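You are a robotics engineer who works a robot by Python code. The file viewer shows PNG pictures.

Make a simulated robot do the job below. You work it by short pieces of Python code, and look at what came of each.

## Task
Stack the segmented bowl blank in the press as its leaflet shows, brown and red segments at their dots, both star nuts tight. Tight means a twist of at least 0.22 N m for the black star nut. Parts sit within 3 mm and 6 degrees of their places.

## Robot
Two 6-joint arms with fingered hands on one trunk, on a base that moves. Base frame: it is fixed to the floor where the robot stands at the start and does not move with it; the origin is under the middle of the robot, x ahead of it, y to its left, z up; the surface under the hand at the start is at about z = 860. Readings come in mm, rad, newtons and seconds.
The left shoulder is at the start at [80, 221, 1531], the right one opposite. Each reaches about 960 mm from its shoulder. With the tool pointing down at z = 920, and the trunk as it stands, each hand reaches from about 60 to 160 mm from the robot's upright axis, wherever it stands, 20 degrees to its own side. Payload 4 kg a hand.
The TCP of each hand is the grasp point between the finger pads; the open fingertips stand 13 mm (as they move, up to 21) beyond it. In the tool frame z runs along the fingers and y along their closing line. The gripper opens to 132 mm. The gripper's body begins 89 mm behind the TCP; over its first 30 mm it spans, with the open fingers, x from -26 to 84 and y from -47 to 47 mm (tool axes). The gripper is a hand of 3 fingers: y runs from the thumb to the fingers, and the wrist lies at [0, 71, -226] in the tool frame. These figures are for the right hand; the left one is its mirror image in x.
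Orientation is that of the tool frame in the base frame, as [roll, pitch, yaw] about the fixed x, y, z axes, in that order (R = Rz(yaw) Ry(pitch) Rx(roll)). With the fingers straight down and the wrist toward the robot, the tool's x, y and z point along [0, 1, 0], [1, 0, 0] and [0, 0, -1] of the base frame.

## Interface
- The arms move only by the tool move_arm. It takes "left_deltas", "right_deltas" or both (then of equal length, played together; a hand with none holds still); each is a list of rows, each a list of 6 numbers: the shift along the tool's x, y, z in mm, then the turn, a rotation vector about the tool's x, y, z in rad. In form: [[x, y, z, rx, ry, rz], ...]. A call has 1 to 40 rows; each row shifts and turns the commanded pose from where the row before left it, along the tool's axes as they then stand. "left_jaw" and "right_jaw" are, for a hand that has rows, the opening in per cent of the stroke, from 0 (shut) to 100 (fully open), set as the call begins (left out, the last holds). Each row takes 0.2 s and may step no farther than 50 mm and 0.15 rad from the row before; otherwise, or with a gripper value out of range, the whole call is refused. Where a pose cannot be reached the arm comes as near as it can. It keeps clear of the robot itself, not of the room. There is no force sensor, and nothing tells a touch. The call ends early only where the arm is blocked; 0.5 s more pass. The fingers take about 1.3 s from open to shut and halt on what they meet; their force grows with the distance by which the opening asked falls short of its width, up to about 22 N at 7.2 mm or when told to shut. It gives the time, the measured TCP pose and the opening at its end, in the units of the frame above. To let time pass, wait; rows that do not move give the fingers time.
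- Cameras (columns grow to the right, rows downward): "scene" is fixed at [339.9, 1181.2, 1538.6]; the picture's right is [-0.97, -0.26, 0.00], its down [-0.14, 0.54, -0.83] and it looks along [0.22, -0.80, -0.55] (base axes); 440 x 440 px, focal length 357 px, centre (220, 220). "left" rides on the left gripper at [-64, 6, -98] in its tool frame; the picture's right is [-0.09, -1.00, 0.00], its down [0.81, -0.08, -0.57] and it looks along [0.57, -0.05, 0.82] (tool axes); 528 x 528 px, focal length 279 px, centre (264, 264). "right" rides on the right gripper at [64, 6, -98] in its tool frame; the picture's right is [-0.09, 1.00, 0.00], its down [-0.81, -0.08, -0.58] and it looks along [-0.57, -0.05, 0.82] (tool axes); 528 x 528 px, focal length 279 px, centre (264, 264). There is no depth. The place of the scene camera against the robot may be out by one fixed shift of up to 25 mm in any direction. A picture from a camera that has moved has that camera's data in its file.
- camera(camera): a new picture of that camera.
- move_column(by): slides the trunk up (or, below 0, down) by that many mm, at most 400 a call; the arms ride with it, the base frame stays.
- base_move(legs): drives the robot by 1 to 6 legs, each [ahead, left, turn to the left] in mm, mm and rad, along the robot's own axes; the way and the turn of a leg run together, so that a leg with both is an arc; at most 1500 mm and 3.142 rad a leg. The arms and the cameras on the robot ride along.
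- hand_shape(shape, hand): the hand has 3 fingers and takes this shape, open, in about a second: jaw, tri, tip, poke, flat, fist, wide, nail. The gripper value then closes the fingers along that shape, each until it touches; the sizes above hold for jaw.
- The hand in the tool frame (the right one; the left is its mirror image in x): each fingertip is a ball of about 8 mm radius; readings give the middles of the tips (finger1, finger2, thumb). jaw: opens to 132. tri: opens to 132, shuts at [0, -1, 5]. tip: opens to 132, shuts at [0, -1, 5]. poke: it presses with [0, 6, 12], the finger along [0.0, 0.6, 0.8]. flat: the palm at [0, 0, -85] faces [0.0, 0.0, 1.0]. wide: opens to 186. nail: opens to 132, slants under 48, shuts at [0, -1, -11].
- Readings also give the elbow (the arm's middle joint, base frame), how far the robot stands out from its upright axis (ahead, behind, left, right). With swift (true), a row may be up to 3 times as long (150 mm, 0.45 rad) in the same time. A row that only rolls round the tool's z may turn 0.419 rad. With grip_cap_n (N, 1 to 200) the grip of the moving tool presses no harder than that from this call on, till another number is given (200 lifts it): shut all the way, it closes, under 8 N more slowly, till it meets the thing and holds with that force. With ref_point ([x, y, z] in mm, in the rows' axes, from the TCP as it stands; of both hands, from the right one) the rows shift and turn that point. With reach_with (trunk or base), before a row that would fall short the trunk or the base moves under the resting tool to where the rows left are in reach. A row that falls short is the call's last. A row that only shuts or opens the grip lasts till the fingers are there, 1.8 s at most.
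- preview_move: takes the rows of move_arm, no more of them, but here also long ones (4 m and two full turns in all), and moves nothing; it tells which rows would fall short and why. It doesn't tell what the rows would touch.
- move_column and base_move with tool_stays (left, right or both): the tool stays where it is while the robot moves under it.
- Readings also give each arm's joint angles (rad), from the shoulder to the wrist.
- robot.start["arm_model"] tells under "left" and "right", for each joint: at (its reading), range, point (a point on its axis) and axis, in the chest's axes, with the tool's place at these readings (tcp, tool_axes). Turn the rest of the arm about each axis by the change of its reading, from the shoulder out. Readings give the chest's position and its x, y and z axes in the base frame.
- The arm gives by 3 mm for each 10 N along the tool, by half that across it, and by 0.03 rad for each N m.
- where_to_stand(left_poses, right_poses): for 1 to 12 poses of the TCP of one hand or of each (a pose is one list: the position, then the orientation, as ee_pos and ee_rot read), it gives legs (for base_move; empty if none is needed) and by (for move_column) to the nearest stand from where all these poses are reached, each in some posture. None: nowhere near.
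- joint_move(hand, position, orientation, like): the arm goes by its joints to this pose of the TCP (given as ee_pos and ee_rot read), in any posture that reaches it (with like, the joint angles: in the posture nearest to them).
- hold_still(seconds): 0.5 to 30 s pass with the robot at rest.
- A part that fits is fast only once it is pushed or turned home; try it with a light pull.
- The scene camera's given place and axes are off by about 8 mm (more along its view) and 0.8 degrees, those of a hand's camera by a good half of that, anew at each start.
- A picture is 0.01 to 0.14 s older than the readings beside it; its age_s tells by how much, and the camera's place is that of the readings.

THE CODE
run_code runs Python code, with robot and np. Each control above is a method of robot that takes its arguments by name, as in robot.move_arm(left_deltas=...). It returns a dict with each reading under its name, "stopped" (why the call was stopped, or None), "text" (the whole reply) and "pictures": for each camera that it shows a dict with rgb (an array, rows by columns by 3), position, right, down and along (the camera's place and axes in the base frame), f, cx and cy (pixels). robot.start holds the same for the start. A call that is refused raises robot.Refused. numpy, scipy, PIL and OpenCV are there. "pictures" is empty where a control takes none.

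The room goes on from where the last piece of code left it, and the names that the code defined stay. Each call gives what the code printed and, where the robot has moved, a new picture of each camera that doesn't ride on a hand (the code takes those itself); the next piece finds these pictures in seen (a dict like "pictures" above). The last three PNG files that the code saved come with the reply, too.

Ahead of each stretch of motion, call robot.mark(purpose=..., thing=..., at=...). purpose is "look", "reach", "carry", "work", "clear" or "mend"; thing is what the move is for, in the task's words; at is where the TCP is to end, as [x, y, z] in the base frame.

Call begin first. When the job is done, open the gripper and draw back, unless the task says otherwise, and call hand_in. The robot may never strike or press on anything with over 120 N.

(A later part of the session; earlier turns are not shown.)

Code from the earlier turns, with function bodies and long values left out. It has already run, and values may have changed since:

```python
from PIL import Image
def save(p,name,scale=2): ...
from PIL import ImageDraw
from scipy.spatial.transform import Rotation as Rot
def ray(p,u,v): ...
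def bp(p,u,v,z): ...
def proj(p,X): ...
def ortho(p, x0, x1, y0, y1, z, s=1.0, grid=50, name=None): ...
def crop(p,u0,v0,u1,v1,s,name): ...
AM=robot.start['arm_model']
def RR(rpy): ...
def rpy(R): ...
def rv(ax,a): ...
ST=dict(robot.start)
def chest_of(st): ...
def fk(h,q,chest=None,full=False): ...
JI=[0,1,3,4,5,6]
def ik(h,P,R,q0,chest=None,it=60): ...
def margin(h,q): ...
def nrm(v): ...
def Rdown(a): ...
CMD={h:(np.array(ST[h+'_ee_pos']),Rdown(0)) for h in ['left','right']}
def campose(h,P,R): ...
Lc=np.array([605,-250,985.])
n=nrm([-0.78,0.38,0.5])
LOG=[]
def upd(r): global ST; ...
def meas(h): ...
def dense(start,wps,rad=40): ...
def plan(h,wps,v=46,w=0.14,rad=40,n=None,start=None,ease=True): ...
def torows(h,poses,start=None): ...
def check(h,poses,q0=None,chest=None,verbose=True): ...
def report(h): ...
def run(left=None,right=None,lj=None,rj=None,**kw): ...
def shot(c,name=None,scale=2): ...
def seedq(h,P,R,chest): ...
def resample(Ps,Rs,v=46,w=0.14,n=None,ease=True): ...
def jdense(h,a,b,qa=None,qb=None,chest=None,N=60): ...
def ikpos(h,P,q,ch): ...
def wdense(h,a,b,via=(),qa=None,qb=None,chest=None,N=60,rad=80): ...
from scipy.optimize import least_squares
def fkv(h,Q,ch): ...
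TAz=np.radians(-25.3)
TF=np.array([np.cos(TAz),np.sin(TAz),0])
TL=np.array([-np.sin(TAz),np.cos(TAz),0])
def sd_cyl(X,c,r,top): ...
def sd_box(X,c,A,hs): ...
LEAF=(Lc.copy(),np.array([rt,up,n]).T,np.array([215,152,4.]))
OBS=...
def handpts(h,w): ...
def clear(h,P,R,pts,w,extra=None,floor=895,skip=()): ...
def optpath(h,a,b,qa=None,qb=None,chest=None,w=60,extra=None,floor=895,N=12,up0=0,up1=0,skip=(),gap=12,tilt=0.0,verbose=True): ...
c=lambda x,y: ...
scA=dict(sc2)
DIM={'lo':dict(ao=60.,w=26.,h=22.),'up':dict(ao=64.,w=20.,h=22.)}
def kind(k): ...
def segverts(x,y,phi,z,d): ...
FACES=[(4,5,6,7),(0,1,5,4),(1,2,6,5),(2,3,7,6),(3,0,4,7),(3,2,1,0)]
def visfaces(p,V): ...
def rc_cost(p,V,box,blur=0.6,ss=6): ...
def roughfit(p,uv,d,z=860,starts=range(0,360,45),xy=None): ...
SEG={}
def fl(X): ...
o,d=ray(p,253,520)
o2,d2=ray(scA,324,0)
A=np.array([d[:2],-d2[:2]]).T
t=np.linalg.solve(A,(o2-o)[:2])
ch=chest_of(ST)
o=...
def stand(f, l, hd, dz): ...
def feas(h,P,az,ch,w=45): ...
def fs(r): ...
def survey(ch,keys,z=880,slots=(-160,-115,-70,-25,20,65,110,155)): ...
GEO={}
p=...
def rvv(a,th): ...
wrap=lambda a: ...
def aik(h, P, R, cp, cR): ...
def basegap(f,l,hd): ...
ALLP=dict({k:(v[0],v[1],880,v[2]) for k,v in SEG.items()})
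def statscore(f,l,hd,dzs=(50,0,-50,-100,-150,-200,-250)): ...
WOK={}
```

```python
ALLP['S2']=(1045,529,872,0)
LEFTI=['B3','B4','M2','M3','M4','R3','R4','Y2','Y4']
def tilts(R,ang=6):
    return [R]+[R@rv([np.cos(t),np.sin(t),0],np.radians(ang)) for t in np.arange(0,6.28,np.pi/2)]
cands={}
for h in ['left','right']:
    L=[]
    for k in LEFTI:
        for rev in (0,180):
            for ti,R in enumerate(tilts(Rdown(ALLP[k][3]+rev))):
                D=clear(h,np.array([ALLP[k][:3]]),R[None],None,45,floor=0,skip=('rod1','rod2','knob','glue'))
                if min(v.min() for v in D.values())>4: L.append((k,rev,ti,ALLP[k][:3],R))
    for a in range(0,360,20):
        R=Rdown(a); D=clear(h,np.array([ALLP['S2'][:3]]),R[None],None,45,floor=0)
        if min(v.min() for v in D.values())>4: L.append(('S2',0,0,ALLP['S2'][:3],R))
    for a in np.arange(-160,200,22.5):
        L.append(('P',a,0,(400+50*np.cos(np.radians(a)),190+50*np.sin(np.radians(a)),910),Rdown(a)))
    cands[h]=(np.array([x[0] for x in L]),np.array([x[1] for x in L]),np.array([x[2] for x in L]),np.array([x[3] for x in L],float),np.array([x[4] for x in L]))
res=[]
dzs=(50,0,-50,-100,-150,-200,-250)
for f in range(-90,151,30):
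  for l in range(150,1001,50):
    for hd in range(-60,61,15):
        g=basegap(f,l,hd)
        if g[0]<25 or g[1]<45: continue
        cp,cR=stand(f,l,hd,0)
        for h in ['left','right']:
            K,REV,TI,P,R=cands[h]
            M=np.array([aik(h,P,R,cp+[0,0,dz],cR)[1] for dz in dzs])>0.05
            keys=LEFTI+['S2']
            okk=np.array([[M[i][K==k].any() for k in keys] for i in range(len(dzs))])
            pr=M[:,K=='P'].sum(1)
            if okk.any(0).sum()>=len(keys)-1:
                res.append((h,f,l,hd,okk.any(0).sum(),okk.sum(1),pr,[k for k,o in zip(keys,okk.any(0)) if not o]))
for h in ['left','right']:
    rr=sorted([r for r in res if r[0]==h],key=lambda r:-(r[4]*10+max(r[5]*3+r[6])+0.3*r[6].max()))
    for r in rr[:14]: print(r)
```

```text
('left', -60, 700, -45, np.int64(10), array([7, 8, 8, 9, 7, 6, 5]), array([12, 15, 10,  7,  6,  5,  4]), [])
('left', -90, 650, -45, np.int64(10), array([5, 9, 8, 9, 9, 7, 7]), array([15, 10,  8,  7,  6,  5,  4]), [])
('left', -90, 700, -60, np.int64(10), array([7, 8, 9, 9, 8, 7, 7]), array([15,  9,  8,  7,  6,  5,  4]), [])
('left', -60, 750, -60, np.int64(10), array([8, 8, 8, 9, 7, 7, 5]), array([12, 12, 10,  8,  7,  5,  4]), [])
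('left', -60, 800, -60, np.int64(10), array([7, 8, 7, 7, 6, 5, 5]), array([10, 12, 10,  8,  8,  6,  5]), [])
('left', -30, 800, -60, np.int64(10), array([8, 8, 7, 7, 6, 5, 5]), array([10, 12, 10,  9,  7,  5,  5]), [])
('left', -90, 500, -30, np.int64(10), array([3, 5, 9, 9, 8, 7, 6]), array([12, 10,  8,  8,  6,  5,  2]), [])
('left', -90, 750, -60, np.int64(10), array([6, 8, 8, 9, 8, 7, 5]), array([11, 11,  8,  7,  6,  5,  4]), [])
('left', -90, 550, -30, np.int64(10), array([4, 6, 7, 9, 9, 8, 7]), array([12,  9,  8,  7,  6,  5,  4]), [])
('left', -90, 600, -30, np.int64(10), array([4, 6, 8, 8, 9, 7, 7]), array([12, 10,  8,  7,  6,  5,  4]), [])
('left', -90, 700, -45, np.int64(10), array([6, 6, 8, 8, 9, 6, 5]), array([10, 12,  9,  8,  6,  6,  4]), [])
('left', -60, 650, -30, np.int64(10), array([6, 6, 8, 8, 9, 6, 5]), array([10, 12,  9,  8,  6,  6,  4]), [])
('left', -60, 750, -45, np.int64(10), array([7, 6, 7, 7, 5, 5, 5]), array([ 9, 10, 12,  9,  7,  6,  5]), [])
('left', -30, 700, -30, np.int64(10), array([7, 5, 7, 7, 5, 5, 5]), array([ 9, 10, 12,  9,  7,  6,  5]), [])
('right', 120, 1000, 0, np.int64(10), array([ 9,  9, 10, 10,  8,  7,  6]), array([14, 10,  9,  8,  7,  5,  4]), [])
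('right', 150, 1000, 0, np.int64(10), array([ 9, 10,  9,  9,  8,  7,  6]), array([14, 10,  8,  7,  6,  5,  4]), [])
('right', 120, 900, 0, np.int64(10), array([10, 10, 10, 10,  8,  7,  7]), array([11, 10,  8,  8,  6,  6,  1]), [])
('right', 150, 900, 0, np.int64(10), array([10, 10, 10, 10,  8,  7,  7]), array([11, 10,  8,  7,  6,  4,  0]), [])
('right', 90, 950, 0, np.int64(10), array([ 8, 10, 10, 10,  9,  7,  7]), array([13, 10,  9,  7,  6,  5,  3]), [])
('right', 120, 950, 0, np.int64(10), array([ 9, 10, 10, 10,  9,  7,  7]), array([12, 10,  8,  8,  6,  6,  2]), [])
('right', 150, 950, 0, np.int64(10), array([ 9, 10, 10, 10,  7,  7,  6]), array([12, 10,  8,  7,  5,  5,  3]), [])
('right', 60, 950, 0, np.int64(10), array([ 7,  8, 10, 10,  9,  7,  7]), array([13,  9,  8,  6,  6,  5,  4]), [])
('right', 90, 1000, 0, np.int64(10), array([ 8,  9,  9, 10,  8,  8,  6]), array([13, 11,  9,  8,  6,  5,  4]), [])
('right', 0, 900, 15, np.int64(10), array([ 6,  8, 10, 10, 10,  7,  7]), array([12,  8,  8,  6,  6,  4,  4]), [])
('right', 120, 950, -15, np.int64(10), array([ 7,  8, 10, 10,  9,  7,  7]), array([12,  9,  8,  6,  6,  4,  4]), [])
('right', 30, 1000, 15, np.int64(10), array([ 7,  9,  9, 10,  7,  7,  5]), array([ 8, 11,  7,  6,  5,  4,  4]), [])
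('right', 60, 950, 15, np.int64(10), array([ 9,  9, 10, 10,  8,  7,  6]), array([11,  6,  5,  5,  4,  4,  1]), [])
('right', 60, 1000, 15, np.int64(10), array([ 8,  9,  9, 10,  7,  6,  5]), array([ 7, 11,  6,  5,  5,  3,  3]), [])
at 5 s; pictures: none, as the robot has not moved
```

```python
def prev_at(h,P,R,ch,q1=None,show=True):
    # test a pose as seen from another stand, by mapping it into the present one
    c0=chest_of(ST); T=c0[1]@ch[1].T
    P2=c0[0]+T@(np.array(P,float)-ch[0]); R2=T@R
    q0=np.array(ST[h+'_joint angles']); q1=aik(h,P2,R2,*c0)[0][0]
    Q=q0+np.linspace(0,1,13)[1:,None]*(q1-q0); Ps,Rs,_=fkv(h,Q,c0)
    t=robot.preview_move(**{h+'_deltas':torows(h,list(zip(Ps,Rs)))})['text'].split('\n')[0]
    return q1,t
for st in [(-60,700,-45,50),(-90,600,-30,50),(-60,650,-20,50)]:
    ch=stand(*st); print(st,basegap(*st[:3]))
    for k,rev in [('M2',0),('M3',0),('M2',180),('M3',180),('Y3',0)]:
        P=np.array(ALLP[k][:3],float); R=Rdown(ALLP[k][3]+rev); Q,mg=aik('left',P,R,*ch)
        el=(fkv('left',Q,ch)[2][0,3]-ch[0])@ch[1]
        print('  ',k,rev,Q[0].round(2),mg.round(2),'elbow',el.round(),prev_at('left',P,R,ch)[1][:150] if mg[0]>-0.1 else '')
```

```text
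(-60, 700, -45, 50) (np.float64(35.72147218585633), np.float64(156.4314575050762))
   M2 0 [ 1.49 -0.63  0.    1.86  0.41 -1.8   0.62] [0.21] elbow [  61.   33. -325.] left hand would fall short: row 9, 10, 11, 12 (row 9: the arm would meet the robot's body; short by 60.0 mm and 0.262 rad; another posture of the arm 
   M3 0 [ 1.93 -0.49  0.    1.8   0.27 -1.95  0.42] [-0.06] elbow [ 126.   88. -348.] left hand would fall short: row 12 (row 12: joint 1 at its end (1 is at the shoulder); short by 20.0 mm and 0.105 rad; the last pose is in reach with 
   M2 180 [ 0.   -0.71  0.    1.89 -0.58 -1.6  -0.9 ] [0.41] elbow [-139.  221. -310.] every row is in reach
   M3 180 [ 1.06 -0.74  0.    1.89 -0.78 -1.06 -1.51] [0.41] elbow [ -34.   25. -302.] left hand would fall short: row 7, 8, 9, 10, 11, 12 (row 7: the arm would meet the robot's body; short by 30.0 mm and 0.052 rad; no clear posture reac
   Y3 0 [-0.75 -0.49 -0.    1.79 -0.72 -1.34 -1.43] [0.66] elbow [ -29.  319. -349.] every row is in reach
(-90, 600, -30, 50) (np.float64(36.51373824538325), np.float64(221.30127018922195))
   M2 0 [ 1.21 -0.44  0.    1.76  0.43 -1.88  0.69] [0.13] elbow [  32.  106. -356.] every row is in reach
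   M3 0 [ 1.52 -0.31  0.    1.68  0.37 -1.96  0.59] [0.05] elbow [  72.  144. -368.] every row is in reach
   M2 180 [ 0.42 -0.62  0.    1.85 -0.74 -1.25 -1.44] [0.53] elbow [ -94.  146. -328.] left hand would fall short: row 10, 11, 12 (row 10: the arm would meet the robot's body; short by 9.0 mm and 0.017 rad; no clear posture reaches the l
   M3 180 [ 1.   -0.56  0.    1.83 -0.73 -1.02 -1.76] [0.59] elbow [ -15.   82. -338.] left hand would fall short: row 10, 11, 12 (row 10: the arm would meet the robot's body; short by 70.0 mm and 0.14 rad; the last pose is in reach with
   Y3 0 [-0.55 -0.57 -0.    1.83 -0.72 -1.02 -1.77] [0.59] elbow [ -68.  310. -337.] every row is in reach
(-60, 650, -20, 50) (np.float64(45.21299076509581), np.float64(215.52201240695848))
   M2 0 [ 0.64 -0.53  0.    1.81  0.6  -1.66  1.  ] [0.35] elbow [ -50.  128. -343.] left hand would fall short: row 10, 11, 12 (row 10: the arm would meet the robot's body; short by 48.0 mm and 0.227 rad; no clear posture reaches the 
   M3 0 [ 1.11 -0.46  0.    1.78  0.48 -1.82  0.78] [0.19] elbow [  17.  102. -352.] left hand would fall short: row 11, 12 (row 11: the arm would meet the robot's body; short by 34.0 mm and 0.175 rad; another posture of the arm reache
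   M2 180 [-0.29 -0.55 -0.    1.82 -0.63 -1.6  -1.06] [0.4] elbow [ -80.  269. -340.] every row is in reach
   M3 180 [ 0.26 -0.6   0.    1.85 -0.72 -1.37 -1.31] [0.55] elbow [ -98.  176. -331.] left hand would fall short: row 12 (row 12: the arm would meet the robot's body; short by 39.0 mm and 0.087 rad; the last pose is in reach with the tr
   Y3 0 [-0.9  -0.39 -0.    1.73 -0.71 -1.19 -1.68] [0.77] elbow [  10.  305. -362.] every row is in reach
at 5 s; pictures: scene
```

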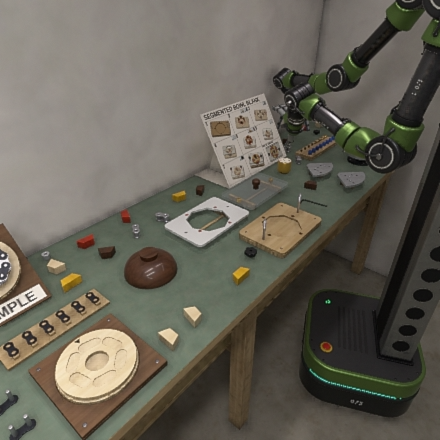

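```python
def tipsworld(p):
    h=p['cam']; s=p['st']; c,Rc=CAMN[h]; R=np.array([p['right'],p['down'],p['along']]).T@Rc.T; P=p['position']-R@c
    return np.array([P+R@np.array(t) for t in s[h+'_fingertips']])
def orth(M): u,s,vt=np.linalg.svd(M); return u@vt
Rl_=orth(np.array([[-0.092,-0.996,0],[0.815,-0.0755,-0.575],[0.5725,-0.053,0.818]]).T)
Rr_=orth(np.array([[-0.092,0.996,0],[-0.815,-0.0755,-0.575],[-0.5725,-0.053,0.818]]).T)
CAMN={'left':(np.array([-64,6,-98.]),Rl_),'right':(np.array([64,6,-98.]),Rr_)}
def zoom(p,u0,v0,u1,v1,s,gamma=1.0):
    a=p['rgb'].astype(float)/255; a=(a**gamma*255).astype(np.uint8)
    im=Image.fromarray(a).crop((u0,v0,u1,v1)); return im.resize((im.width*s,im.height*s),Image.BICUBIC)
W=Image.new('RGB',(1600,1000))
for j,p in enumerate([LOG[3],LOG[4]]):
    T=tipsworld(p); uv,zz=proj(p,T); print(uv,zz)
    for i in range(3):
        u0,v0=int(uv[i,0])-41,int(uv[i,1])-41; im=zoom(p,u0,v0,u0+82,v0+82,6,0.6); d=ImageDraw.Draw(im)
        dd=nrm(T[i]-p['position']); e1=nrm(np.cross(dd,[0,0,1])); e2=np.cross(dd,e1)
        C=np.array([T[i]+8*(np.cos(t)*e1+np.sin(t)*e2) for t in np.linspace(0,6.283,40)]); cu=(proj(p,C)[0]-[u0,v0])*6
        d.line([tuple(x) for x in cu],fill=(255,0,0)); W.paste(im,(i*520,j*500))
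W.save('c.png')
```

```text
[[ 81.168 208.226]
 [ 97.189 258.38 ]
 [431.071 265.166]] [110.392 124.011 124.785]
[[446.023 207.638]
 [432.495 257.883]
 [ 95.189 263.569]] [110.241 123.729 124.146]
at 5 s; pictures: c.png
```

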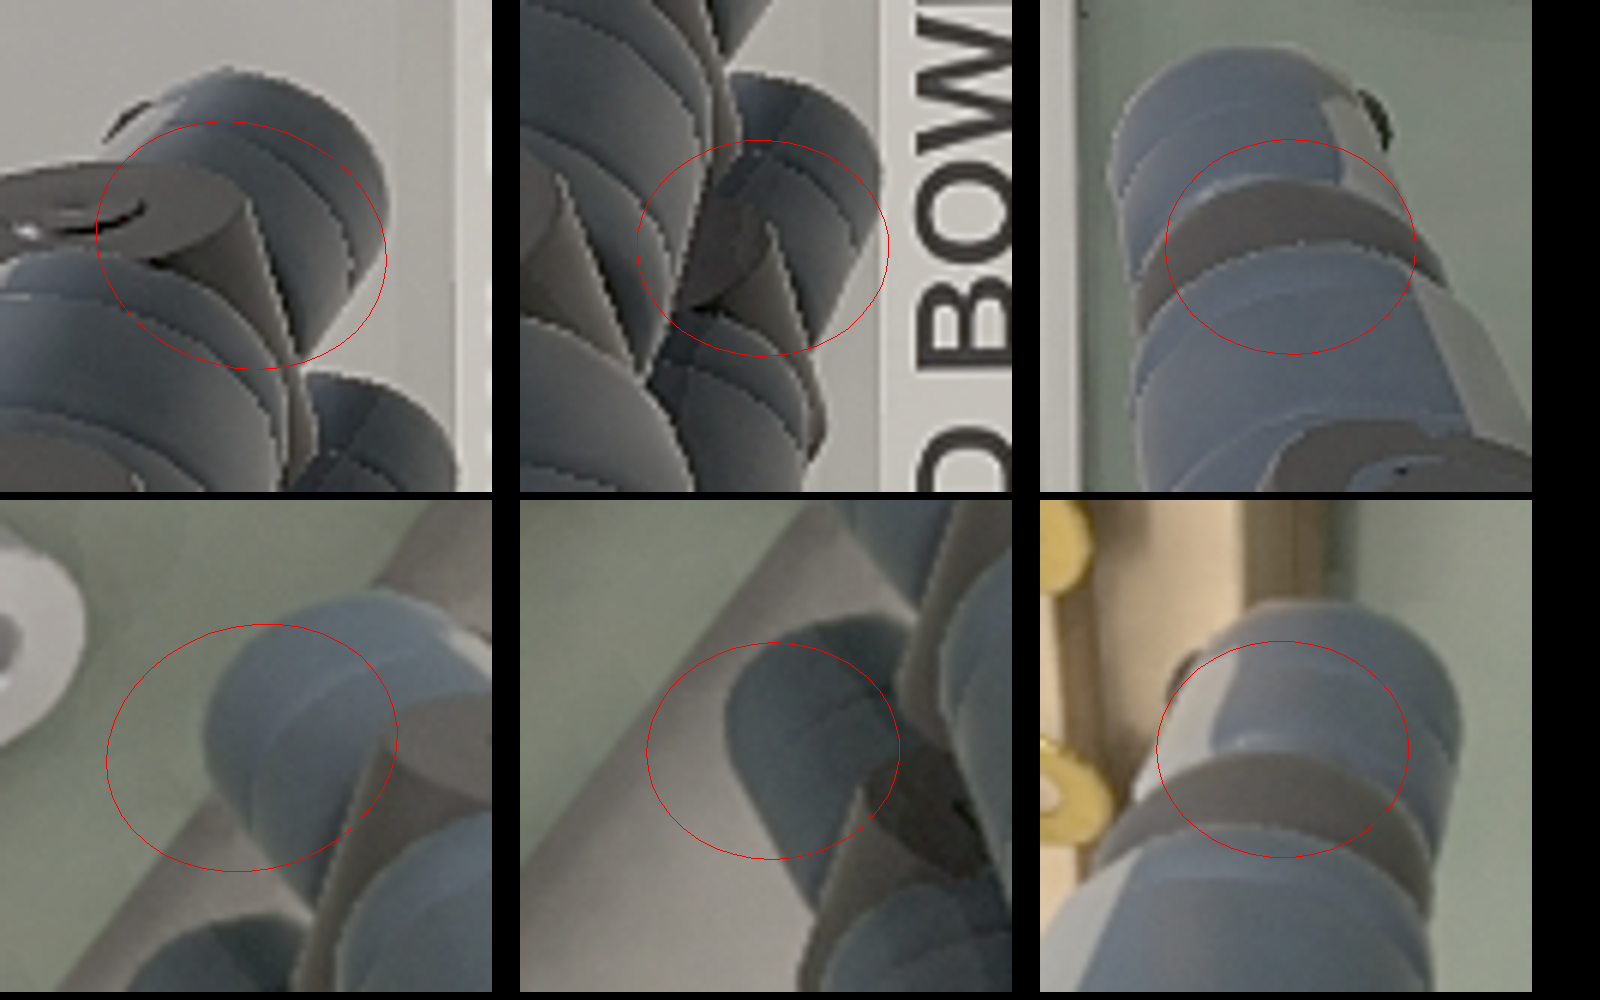

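```python
def qof(h,pose,ch=None):
    ch=ch or chest_of(ST); Q,m=aik(h,pose[0],pose[1],*ch); return Q[0]
def selfclear(pts,ch):
    el=(pts[:,3]-ch[0])@ch[1]
    return np.hypot(np.maximum(el[:,0]+60,0),np.maximum(np.abs(el[:,1])-120,0))-92
def transit(h,goal,start=None,pre=(),post=(),v=46,w=0.14,n=None,**kw):
    # pre: straight waypoints before, post: straight waypoints after the free path
    st=start or CMD[h]; a=pre[-1] if pre else st
    Ps,Rs=optpath(h,a[:2],goal,qa=qof(h,a,kw.get('chest')),qb=qof(h,goal,kw.get('chest')),**{('w' if k=='width' else k):x for k,x in kw.items()})
    if pre:
        ts,P,sl=dense(st,pre,10); Ps=list(P[:-1:10])+Ps; Rs=list(sl(ts).as_matrix()[:-1:10])+Rs
    if post:
        ts,P,sl=dense(goal,post,10); Ps=Ps+list(P[10::10]); Rs=Rs+list(sl(ts).as_matrix()[10::10])
    return resample(Ps,Rs,v,w,n)
def pv(h,pl):
    t=robot.preview_move(**{h+'_deltas':torows(h,pl[:40])})['text'].split('\n')[0]; print(t[:260]); return 'every row' in t
def show(pl):
    for p,r in pl: print(p.round(),'az',round(np.degrees(np.arctan2(r[1,1],r[0,1]))),'tilt',round(np.degrees(np.arccos(min(1,-r[2,2])))))
OBS['glue']=lambda X:sd_cyl(X,(445,-235),32,930)
s=SEG['B2']; G=(np.array([s[0],s[1],940.]),Rdown(s[2]))
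pl=transit('left',G,width=100,floor=895,up1=25); show(pl)
if pv('left',pl):
    robot.mark(purpose='reach',thing='brown segment',at=[float(s[0]),float(s[1]),880.])
    run(left=pl,lj=52/1.32); print(ST['left_fingertips'])
    p=shot('left','l.png')
```

```text
left clear {'floor': 31} margin [1.02 1.11 0.69 2.28 0.41 0.88] tilt 66.0 zmax 1076.0
[ 456. -182. 1072.] az -30 tilt 65
[ 448. -178. 1064.] az -21 tilt 62
[ 440. -174. 1055.] az -14 tilt 59
[ 432. -171. 1047.] az -7 tilt 56
[ 424. -167. 1039.] az -1 tilt 53
[ 416. -162. 1031.] az 5 tilt 50
[ 407. -158. 1023.] az 10 tilt 46
[ 399. -154. 1015.] az 16 tilt 42
[ 390. -150. 1007.] az 21 tilt 39
[ 381. -146. 1000.] az 26 tilt 35
[ 372. -142.  992.] az 32 tilt 31
[ 363. -138.  985.] az 37 tilt 27
[ 354. -134.  978.] az 43 tilt 23
[ 345. -130.  971.] az 49 tilt 19
[ 336. -127.  964.] az 55 tilt 14
[ 329. -123.  958.] az 61 tilt 10
[ 322. -121.  951.] az 67 tilt 6
[ 318. -119.  944.] az 74 tilt 2
[ 318. -119.  940.] az 77 tilt 0
every row is in reach
left t 8.9 pos [ 313.6 -118.3  941.6] err [-4.   0.7  1.6] rot err deg [0.07 0.45 0.03] w 51.4 stopped None
[[-11.9, 34.0, 5.0], [12.0, 34.4, 5.0], [-0.4, -35.5, 4.2]]
picture 6 left
at 9 s; pictures: scene, l.png
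```

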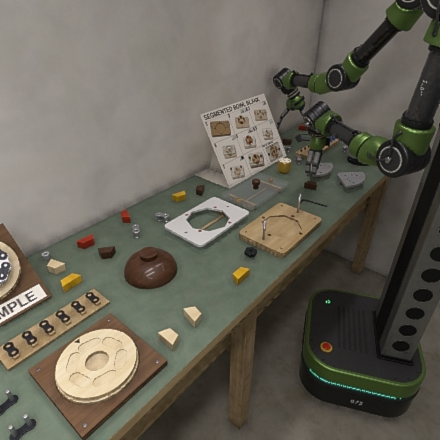

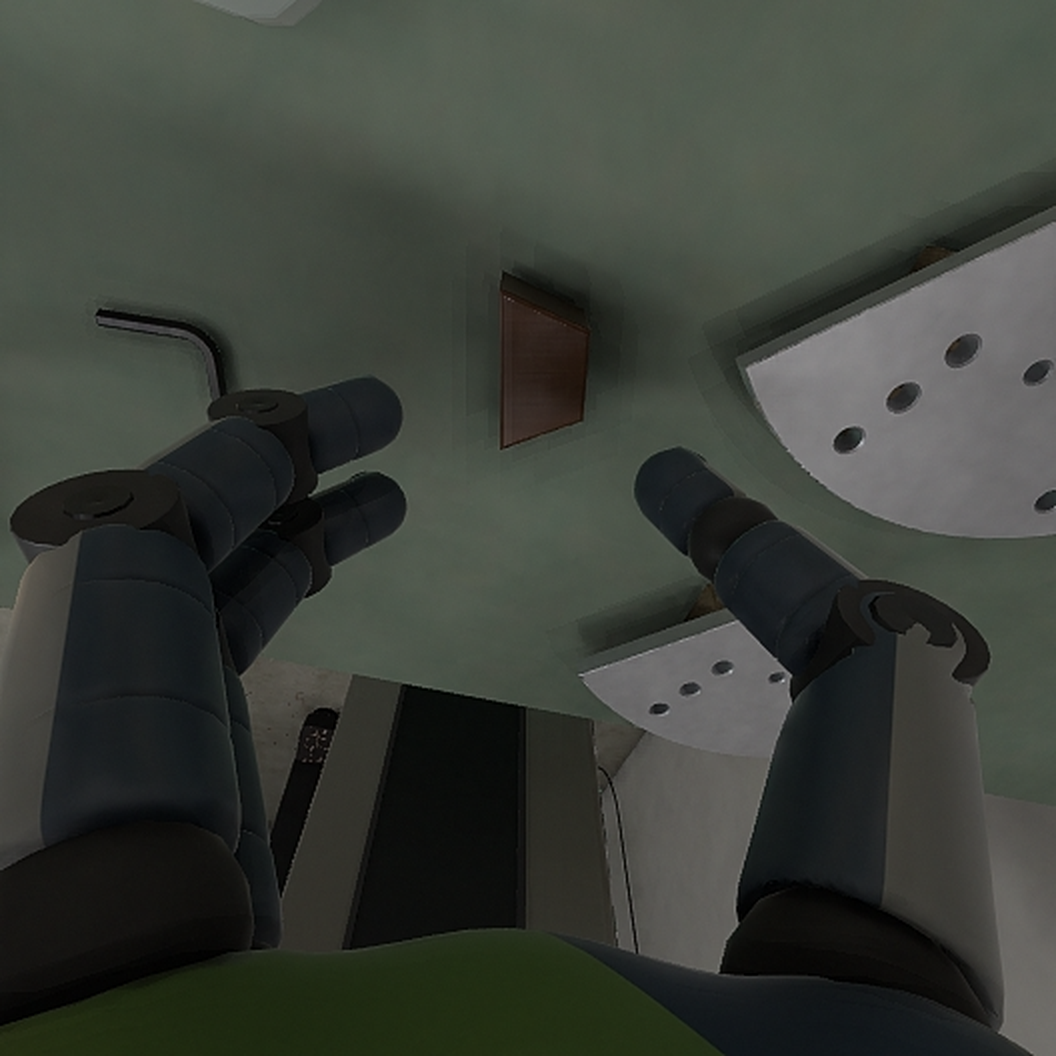

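```python
from scipy.ndimage import map_coordinates, gaussian_filter
CAL={'left':np.zeros(6),'right':np.zeros(6)}   # shift in tool axes (mm), turn in tool axes (deg)
def hpose(p):
    c,Rc=CAMN[p['cam']]; R=orth(np.array([p['right'],p['down'],p['along']]).T)@Rc.T; return np.array(p['position'])-R@c,R
def cam(p,cal=None,hp=None):
    h=p['cam']
    if h=='scene': return p
    if 'hp' not in p: p['hp']=hpose(p)
    P,R=hp if hp is not None else p['hp']; c,Rc=CAMN[h]; k=CAL[h] if cal is None else cal
    M=R@Rot.from_rotvec(np.radians(k[3:6])).as_matrix()@Rc
    return dict(rgb=p['rgb'],position=P+R@(c+k[:3]),right=M[:,0],down=M[:,1],along=M[:,2],f=p['f'],cx=p['cx'],cy=p['cy'])
def feat(p):
    if 'F' not in p:
        a=np.sqrt(p['rgb'].astype(float)/255+0.01)*255
        L=a.mean(2); p['F']=np.stack([gaussian_filter(x,0.6) for x in (L,(a[...,0]-a[...,1])*2,(a[...,2]-a[...,1])*1.5)])
    return p['F']
def findedge(p,c,A,B,srch=3,step=3,trim=2.5,thr=3.0,vis=None,sign=0):
    # subpixel points of the picture's edge near the model edge A-B; returns list of (t,u,v,strength)
    (a,b),zz=proj(c,np.array([A,B]))
    if zz.min()<20: return np.zeros((0,4))
    L=np.linalg.norm(b-a)
    if L<2*trim+1: return np.zeros((0,4))
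    t=(b-a)/L; nn=np.array([-t[1],t[0]]); s=np.linspace(trim,L-trim,max(2,int((L-2*trim)/step)+1))
    k=np.arange(-srch-1,srch+1.01,0.25); F=feat(p); out=[]
    for si in s:
        q=a+t*si; f=si/L; f3=f/zz[1]/((1-f)/zz[0]+f/zz[1])
        if min(q)<srch+3 or max(q)>p['rgb'].shape[0]-srch-3: continue
        if vis is not None and not vis(A+(B-A)*f3,q): continue
        G=q[None,None]+k[:,None,None]*nn+np.array([-1,0,1])[None,:,None]*t
        pr=np.array([map_coordinates(x,[G[...,1]-0.5,G[...,0]-0.5],order=1).mean(1) for x in F])
        g=(pr[:,4:]-pr[:,:-4]); m=np.sqrt((g**2).sum(0)); kk=k[2:-2]
        if sign: m=m*(g[0]*sign>0)
        i=np.argmax(m*np.exp(-0.5*(kk/(srch*1.0))**2))
        while 0<i<len(m)-1 and max(m[i-1],m[i+1])>m[i]: i+=1 if m[i+1]>m[i-1] else -1
        if i<2 or i>len(m)-3 or m[i]<thr: continue
        lo=max(0,i-4);hi=min(len(m),i+5); ww=np.maximum(m[lo:hi]-0.6*m[i],0); e=(ww*kk[lo:hi]).sum()/ww.sum()
        out.append([f3,*(q+e*nn),m[i]])
    return np.array(out).reshape(-1,4)
def linres(c,A,B,E):
    (a,b),_=proj(c,np.array([A,B])); t=(b-a)/np.linalg.norm(b-a); return (E[:,1:3]-a)@np.array([-t[1],t[0]])
def segedges(c,V,sil_only=False):
    vf=visfaces(c,V); cnt={}
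    for i in vf:
        f=FACES[i]
        for j in range(4):
            e=tuple(sorted((f[j],f[(j+1)%4]))); cnt[e]=cnt.get(e,0)+1
    return [e for e,k in cnt.items() if k==1 or not sil_only]
def overlay(p,c,lines,pts=None,s=8,box=None,gamma=0.7,pad=25):
    U=np.vstack([proj(c,np.array(l))[0] for l in lines]); n=p['rgb'].shape[0]
    if box is None: box=(int(max(0,U[:,0].min()-pad)),int(max(0,U[:,1].min()-pad)),int(min(n,U[:,0].max()+pad)),int(min(n,U[:,1].max()+pad)))
    s=s or max(2,int(1000/max(box[2]-box[0],box[3]-box[1])))
    im=zoom(p,*box,s,gamma); d=ImageDraw.Draw(im)
    for l in lines: d.line([tuple(x) for x in (proj(c,np.array(l))[0]-box[:2])*s],fill=(0,255,255))
    if pts is not None:
        for x in (pts-box[:2])*s: d.ellipse([x[0]-1.5,x[1]-1.5,x[0]+1.5,x[1]+1.5],fill=(255,255,0))
    return im
ZT=860.
def fitseg(p,x0,d,z=None,free=(),vis=None,name=None,srchs=(5,3,2),skip=()):
    c=cam(p); x=np.r_[x0[:3],ZT if z is None else z,d['h'],d['w'],d['ao']]; idx=[0,1,2]+[{'z':3,'h':4,'w':5,'ao':6}[k] for k in free]
    Vf=lambda x:segverts(x[0],x[1],x[2],x[3],dict(h=x[4],w=x[5],ao=x[6]))
    for sr in srchs:
        V=Vf(x); ob=[(e,findedge(p,c,V[e[0]],V[e[1]],sr,2,vis=vis)) for e in segedges(c,V) if e not in skip]; ob=[o for o in ob if len(o[1])]
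        def res(y):
            xx=x.copy(); xx[idx]=y; V=Vf(xx); return np.concatenate([linres(c,V[e[0]],V[e[1]],E) for e,E in ob])
        s=least_squares(res,x[idx],loss='soft_l1',f_scale=0.4); x[idx]=s.x
    r=res(s.x); print('fit',x.round(2),'n',len(r),'med',np.median(np.abs(r)).round(2))
    if name: V=Vf(x); overlay(p,c,[V[list(e)] for e in segedges(c,V)],np.vstack([E[:,1:3] for e,E in ob]),s=0).save(name)
    return x
p=LOG[6]
r=roughfit(cam(p),None,DIM['lo'],starts=[SEG['B2'][2]],xy=bp(cam(p),272,180,871)[:2]); print(r)
x=fitseg(p,r[0][1],DIM['lo'],name='a.png')
x=fitseg(p,x,DIM['lo'],free=('z','w'))
x4=fitseg(LOG[4],SEG['B1'],DIM['lo'],free=('h','w','ao'),name='b.png')
P,R=hpose(p); print(P,meas('left')[0])
for uv,xx in [((128,202),-21),((50,250),-23),((450,305),-12)]:
    o,dd=ray(cam(p),*uv); o=R.T@(o-P); dd=R.T@dd; print('knuckle',o+dd*(xx-o[0])/dd[0])
T=tipsworld(p); c=cam(p); L=[]
for t in T:
    dd=nrm(t-c['position']); e1=nrm(np.cross(dd,[0,0,1])); e2=np.cross(dd,e1); L.append([t+8*(np.cos(a)*e1+np.sin(a)*e2) for a in np.linspace(0,6.283,40)])
overlay(p,c,L,s=0,gamma=0.6).save('c.png')
```

```text
[(np.float64(9.808525774895733), array([ 320.607, -122.94 ,   80.506]))]
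fit [ 318.93 -122.29   80.33  860.     22.     26.     60.  ] n 130 med 0.61
fit [ 317.62 -122.17   80.38  855.     22.     25.87   60.  ] n 129 med 0.15
fit [ 464.46 -567.    -78.38  860.     23.23   26.53   60.47] n 174 med 0.14
[ 313.819 -117.061  942.466] [ 313.6 -118.3  941.6]
knuckle [-21.     50.221  -4.81 ]
knuckle [-23.     54.613 -40.336]
knuckle [-12.    -53.962 -37.509]
at 9 s; pictures: a.png, b.png, c.png
```

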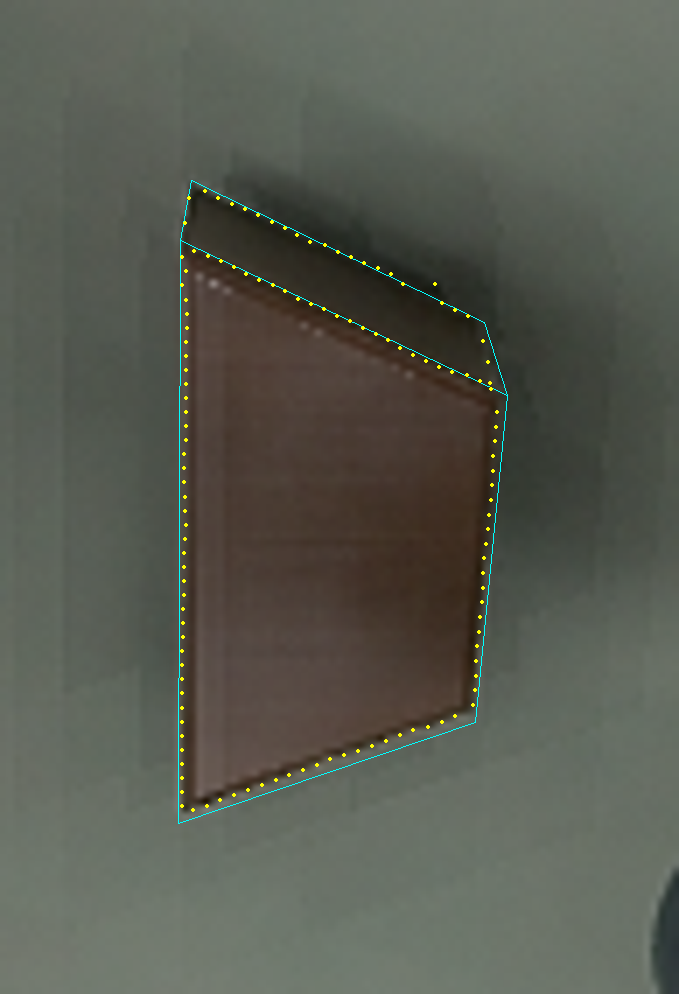

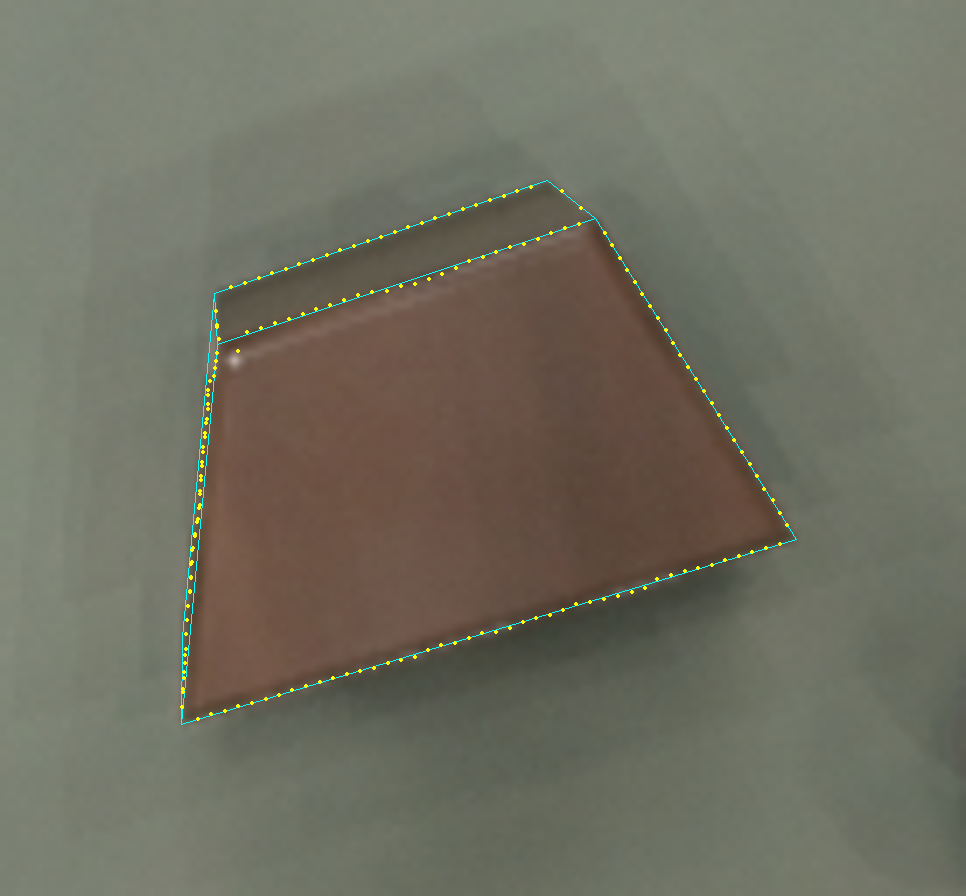

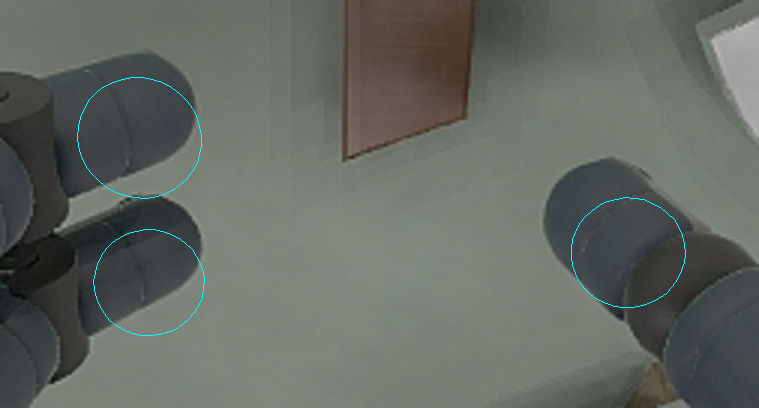

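```python
print(LOG[6]['st']['left_ee_pos'],LOG[6]['st']['left_ee_rot'],LOG[6]['st']['t'],LOG[6]['age_s'])
for i in range(3):
    r=robot.camera(camera='left'); q=dict(r['pictures']['left']); q['cam']='left'; P,R=hpose(q)
    print(r.get('t'),r.get('left_ee_pos'),r.get('left_ee_rot'),P,rpy(R),q['age_s'],r.get('chest position'))
print(r['text'])
zoom(LOG[6],0,170,230,330,6,0.55).save('a.png')
zoom(seen['scene'],290,115,345,200,12,0.7).save('b.png')
```

```text
[313.6, -118.3, 941.6] [-3.141, -0.008, 2.912] 8.9 0.043
None None None [ 313.819 -117.061  942.466] [ 3.141 -0.007  2.913] 0.043 None
None None None [ 313.819 -117.061  942.466] [ 3.141 -0.007  2.913] 0.043 None
None None None [ 313.819 -117.061  942.466] [ 3.141 -0.007  2.913] 0.043 None
taken
at 9 s; pictures: a.png, b.png
```

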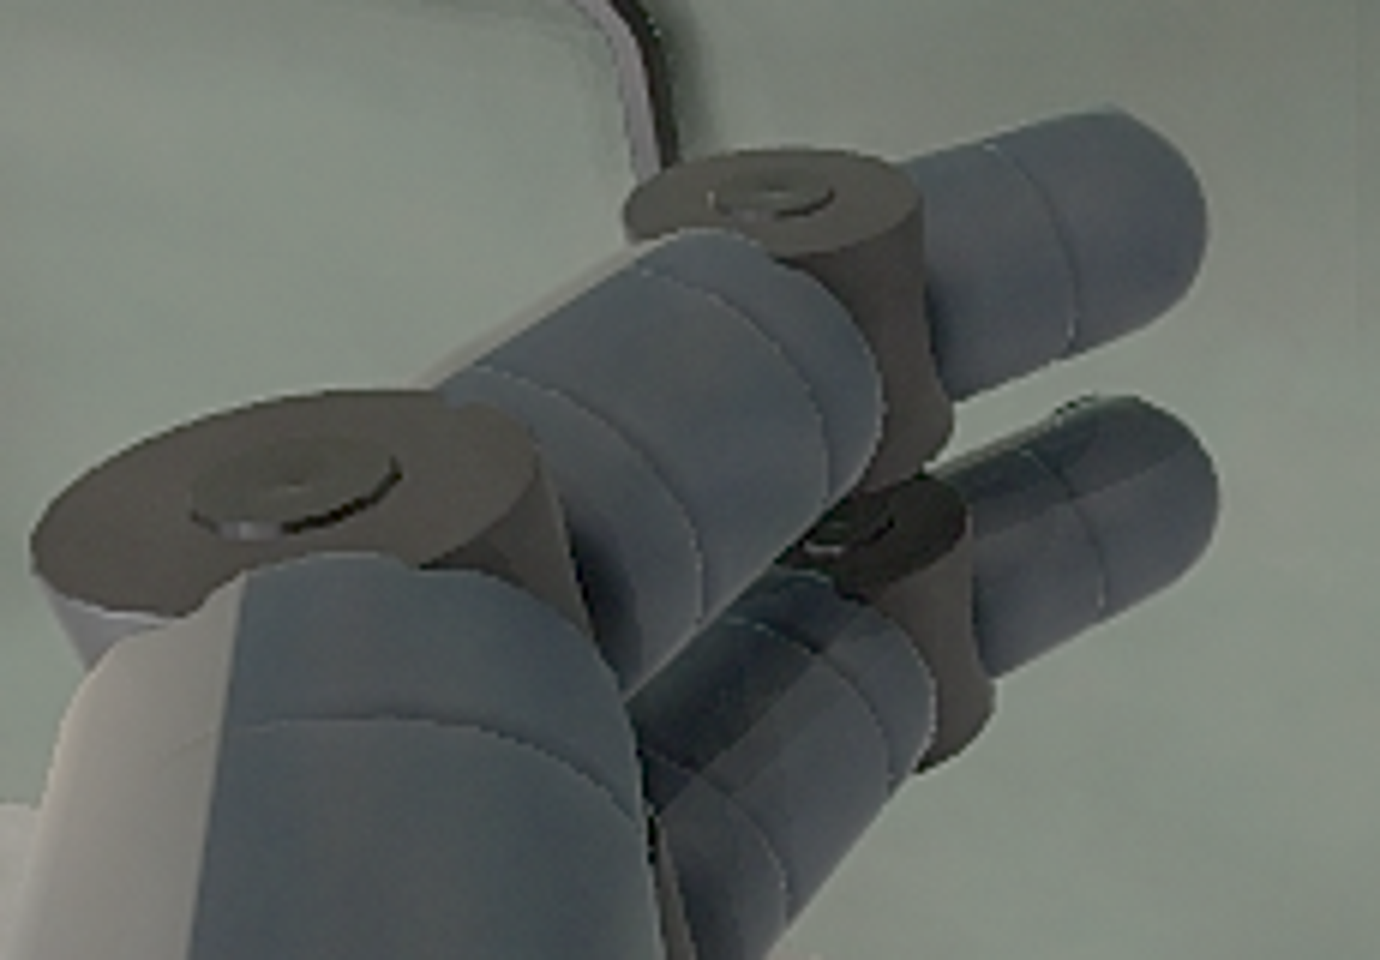

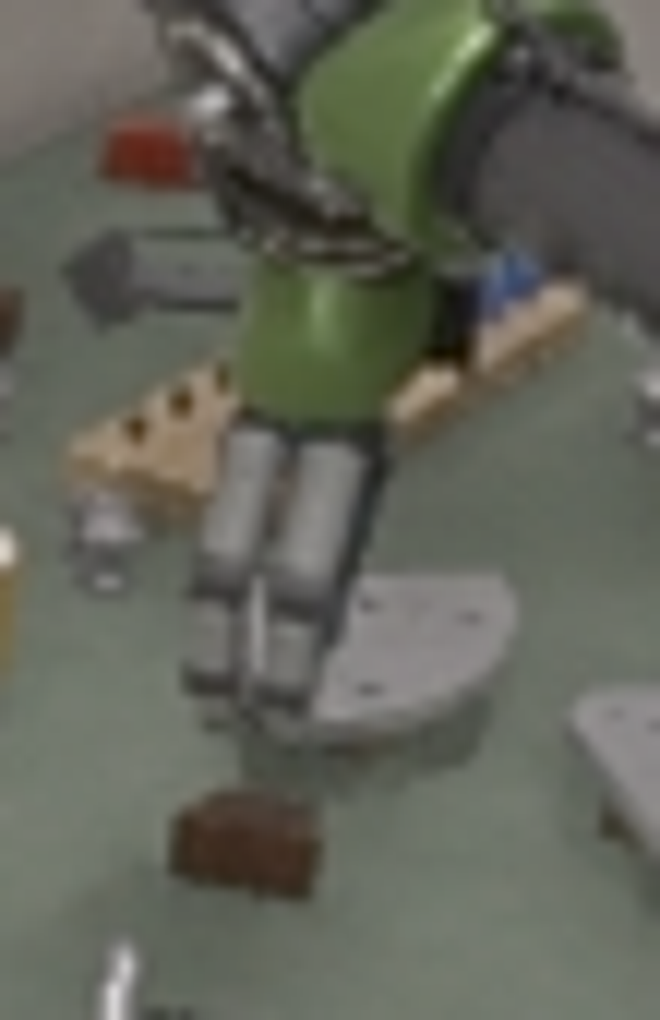

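```python
def handnow(h):
    r=robot.camera(camera=h); q=dict(r['pictures'][h]); q['cam']=h; return hpose(q)
BIAS={}
def rebias(h):
    P,R=handnow(h); BIAS[h]=(CMD[h][0]-P,CMD[h][1]@R.T); return P,R
def cmdof(h,P,R): return (np.array(P,float)+BIAS[h][0],BIAS[h][1]@R)
rebias('left')
G=cmdof('left',[317.8,-122.2,879],Rdown(80.4))
pl=plan('left',[G],v=25)
run(left=pl)
p=shot('left','l.png'); print(p['id'],hpose(p)[0])
x=fitseg(p,[317.6,-122.2,80.4],DIM['lo'],z=855,free=('z','w'),name='a.png')
```

```text
left t 10.2 pos [ 316.5 -121.8  877.1] err [-5.1  2.3  0.6] rot err deg [ 0.37  0.07 -0.2 ] w 51.4 stopped None
picture 7 left
7 [ 316.764 -121.742  878.256]
fit [ 318.25 -123.08   80.85  855.89   22.     25.87   60.  ] n 183 med 0.12
at 10 s; pictures: scene, l.png, a.png
```

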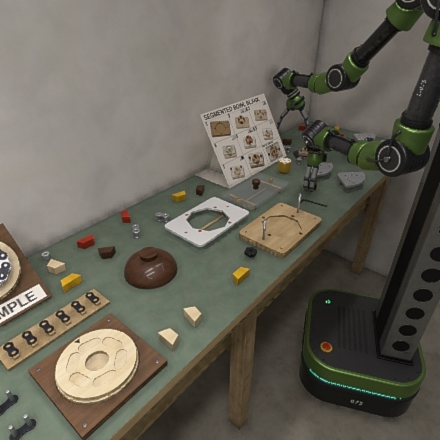

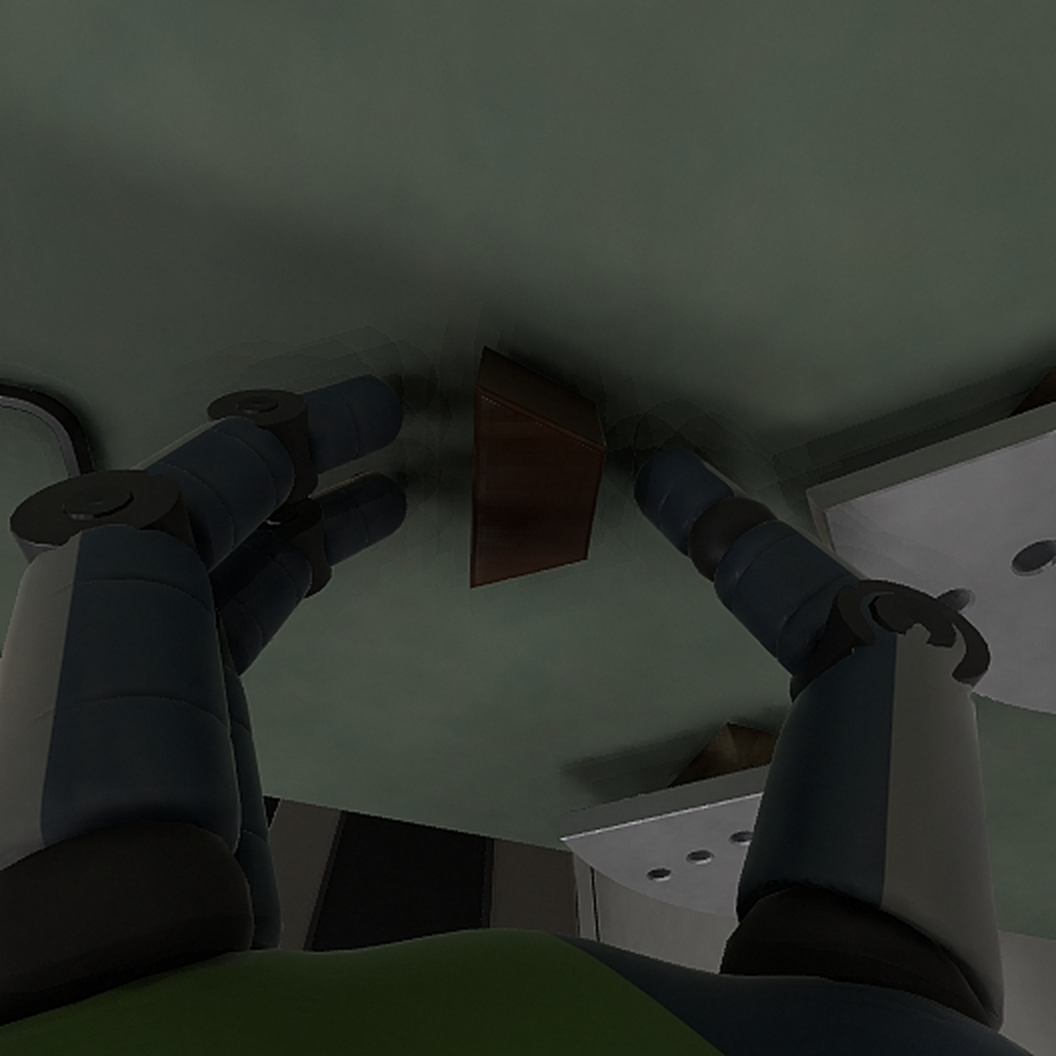

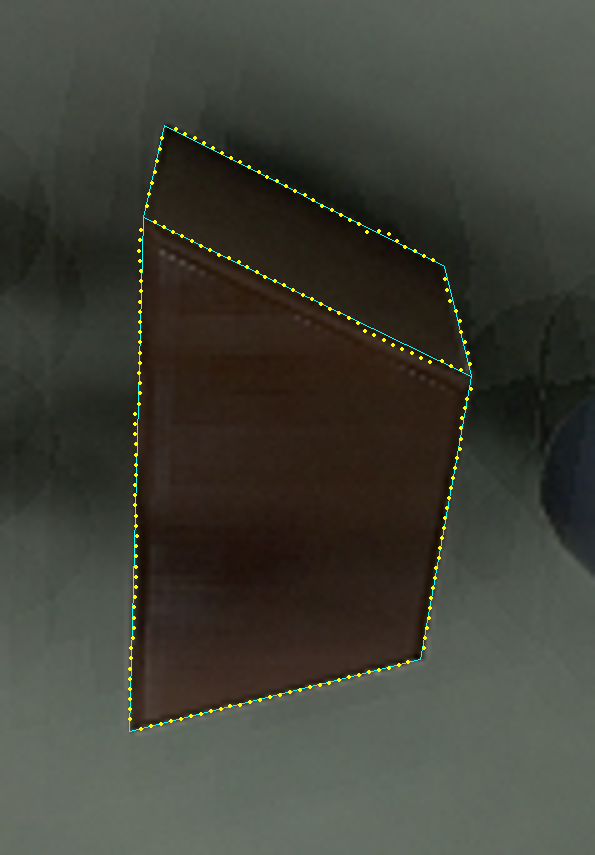

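```python
run(left=[CMD['left']],lj=0,grip_cap_n=10); print(ST['left_fingertips'])
p=shot('left'); save(p,'l.png'); print(hpose(p)[0])
zoom(p,40,140,500,380,3,0.55).save('b.png')
```

```text
left t 11.8 pos [ 316.2 -121.7  876.9] err [-5.4  2.4  0.4] rot err deg [ 0.37  0.07 -0.2 ] w 22.7 stopped None
[[-12.5, 20.4, 5.1], [12.0, 20.2, 4.3], [-0.6, -19.2, 4.1]]
picture 8 left
[ 316.51  -121.565  878.225]
at 12 s; pictures: scene, l.png, b.png
```

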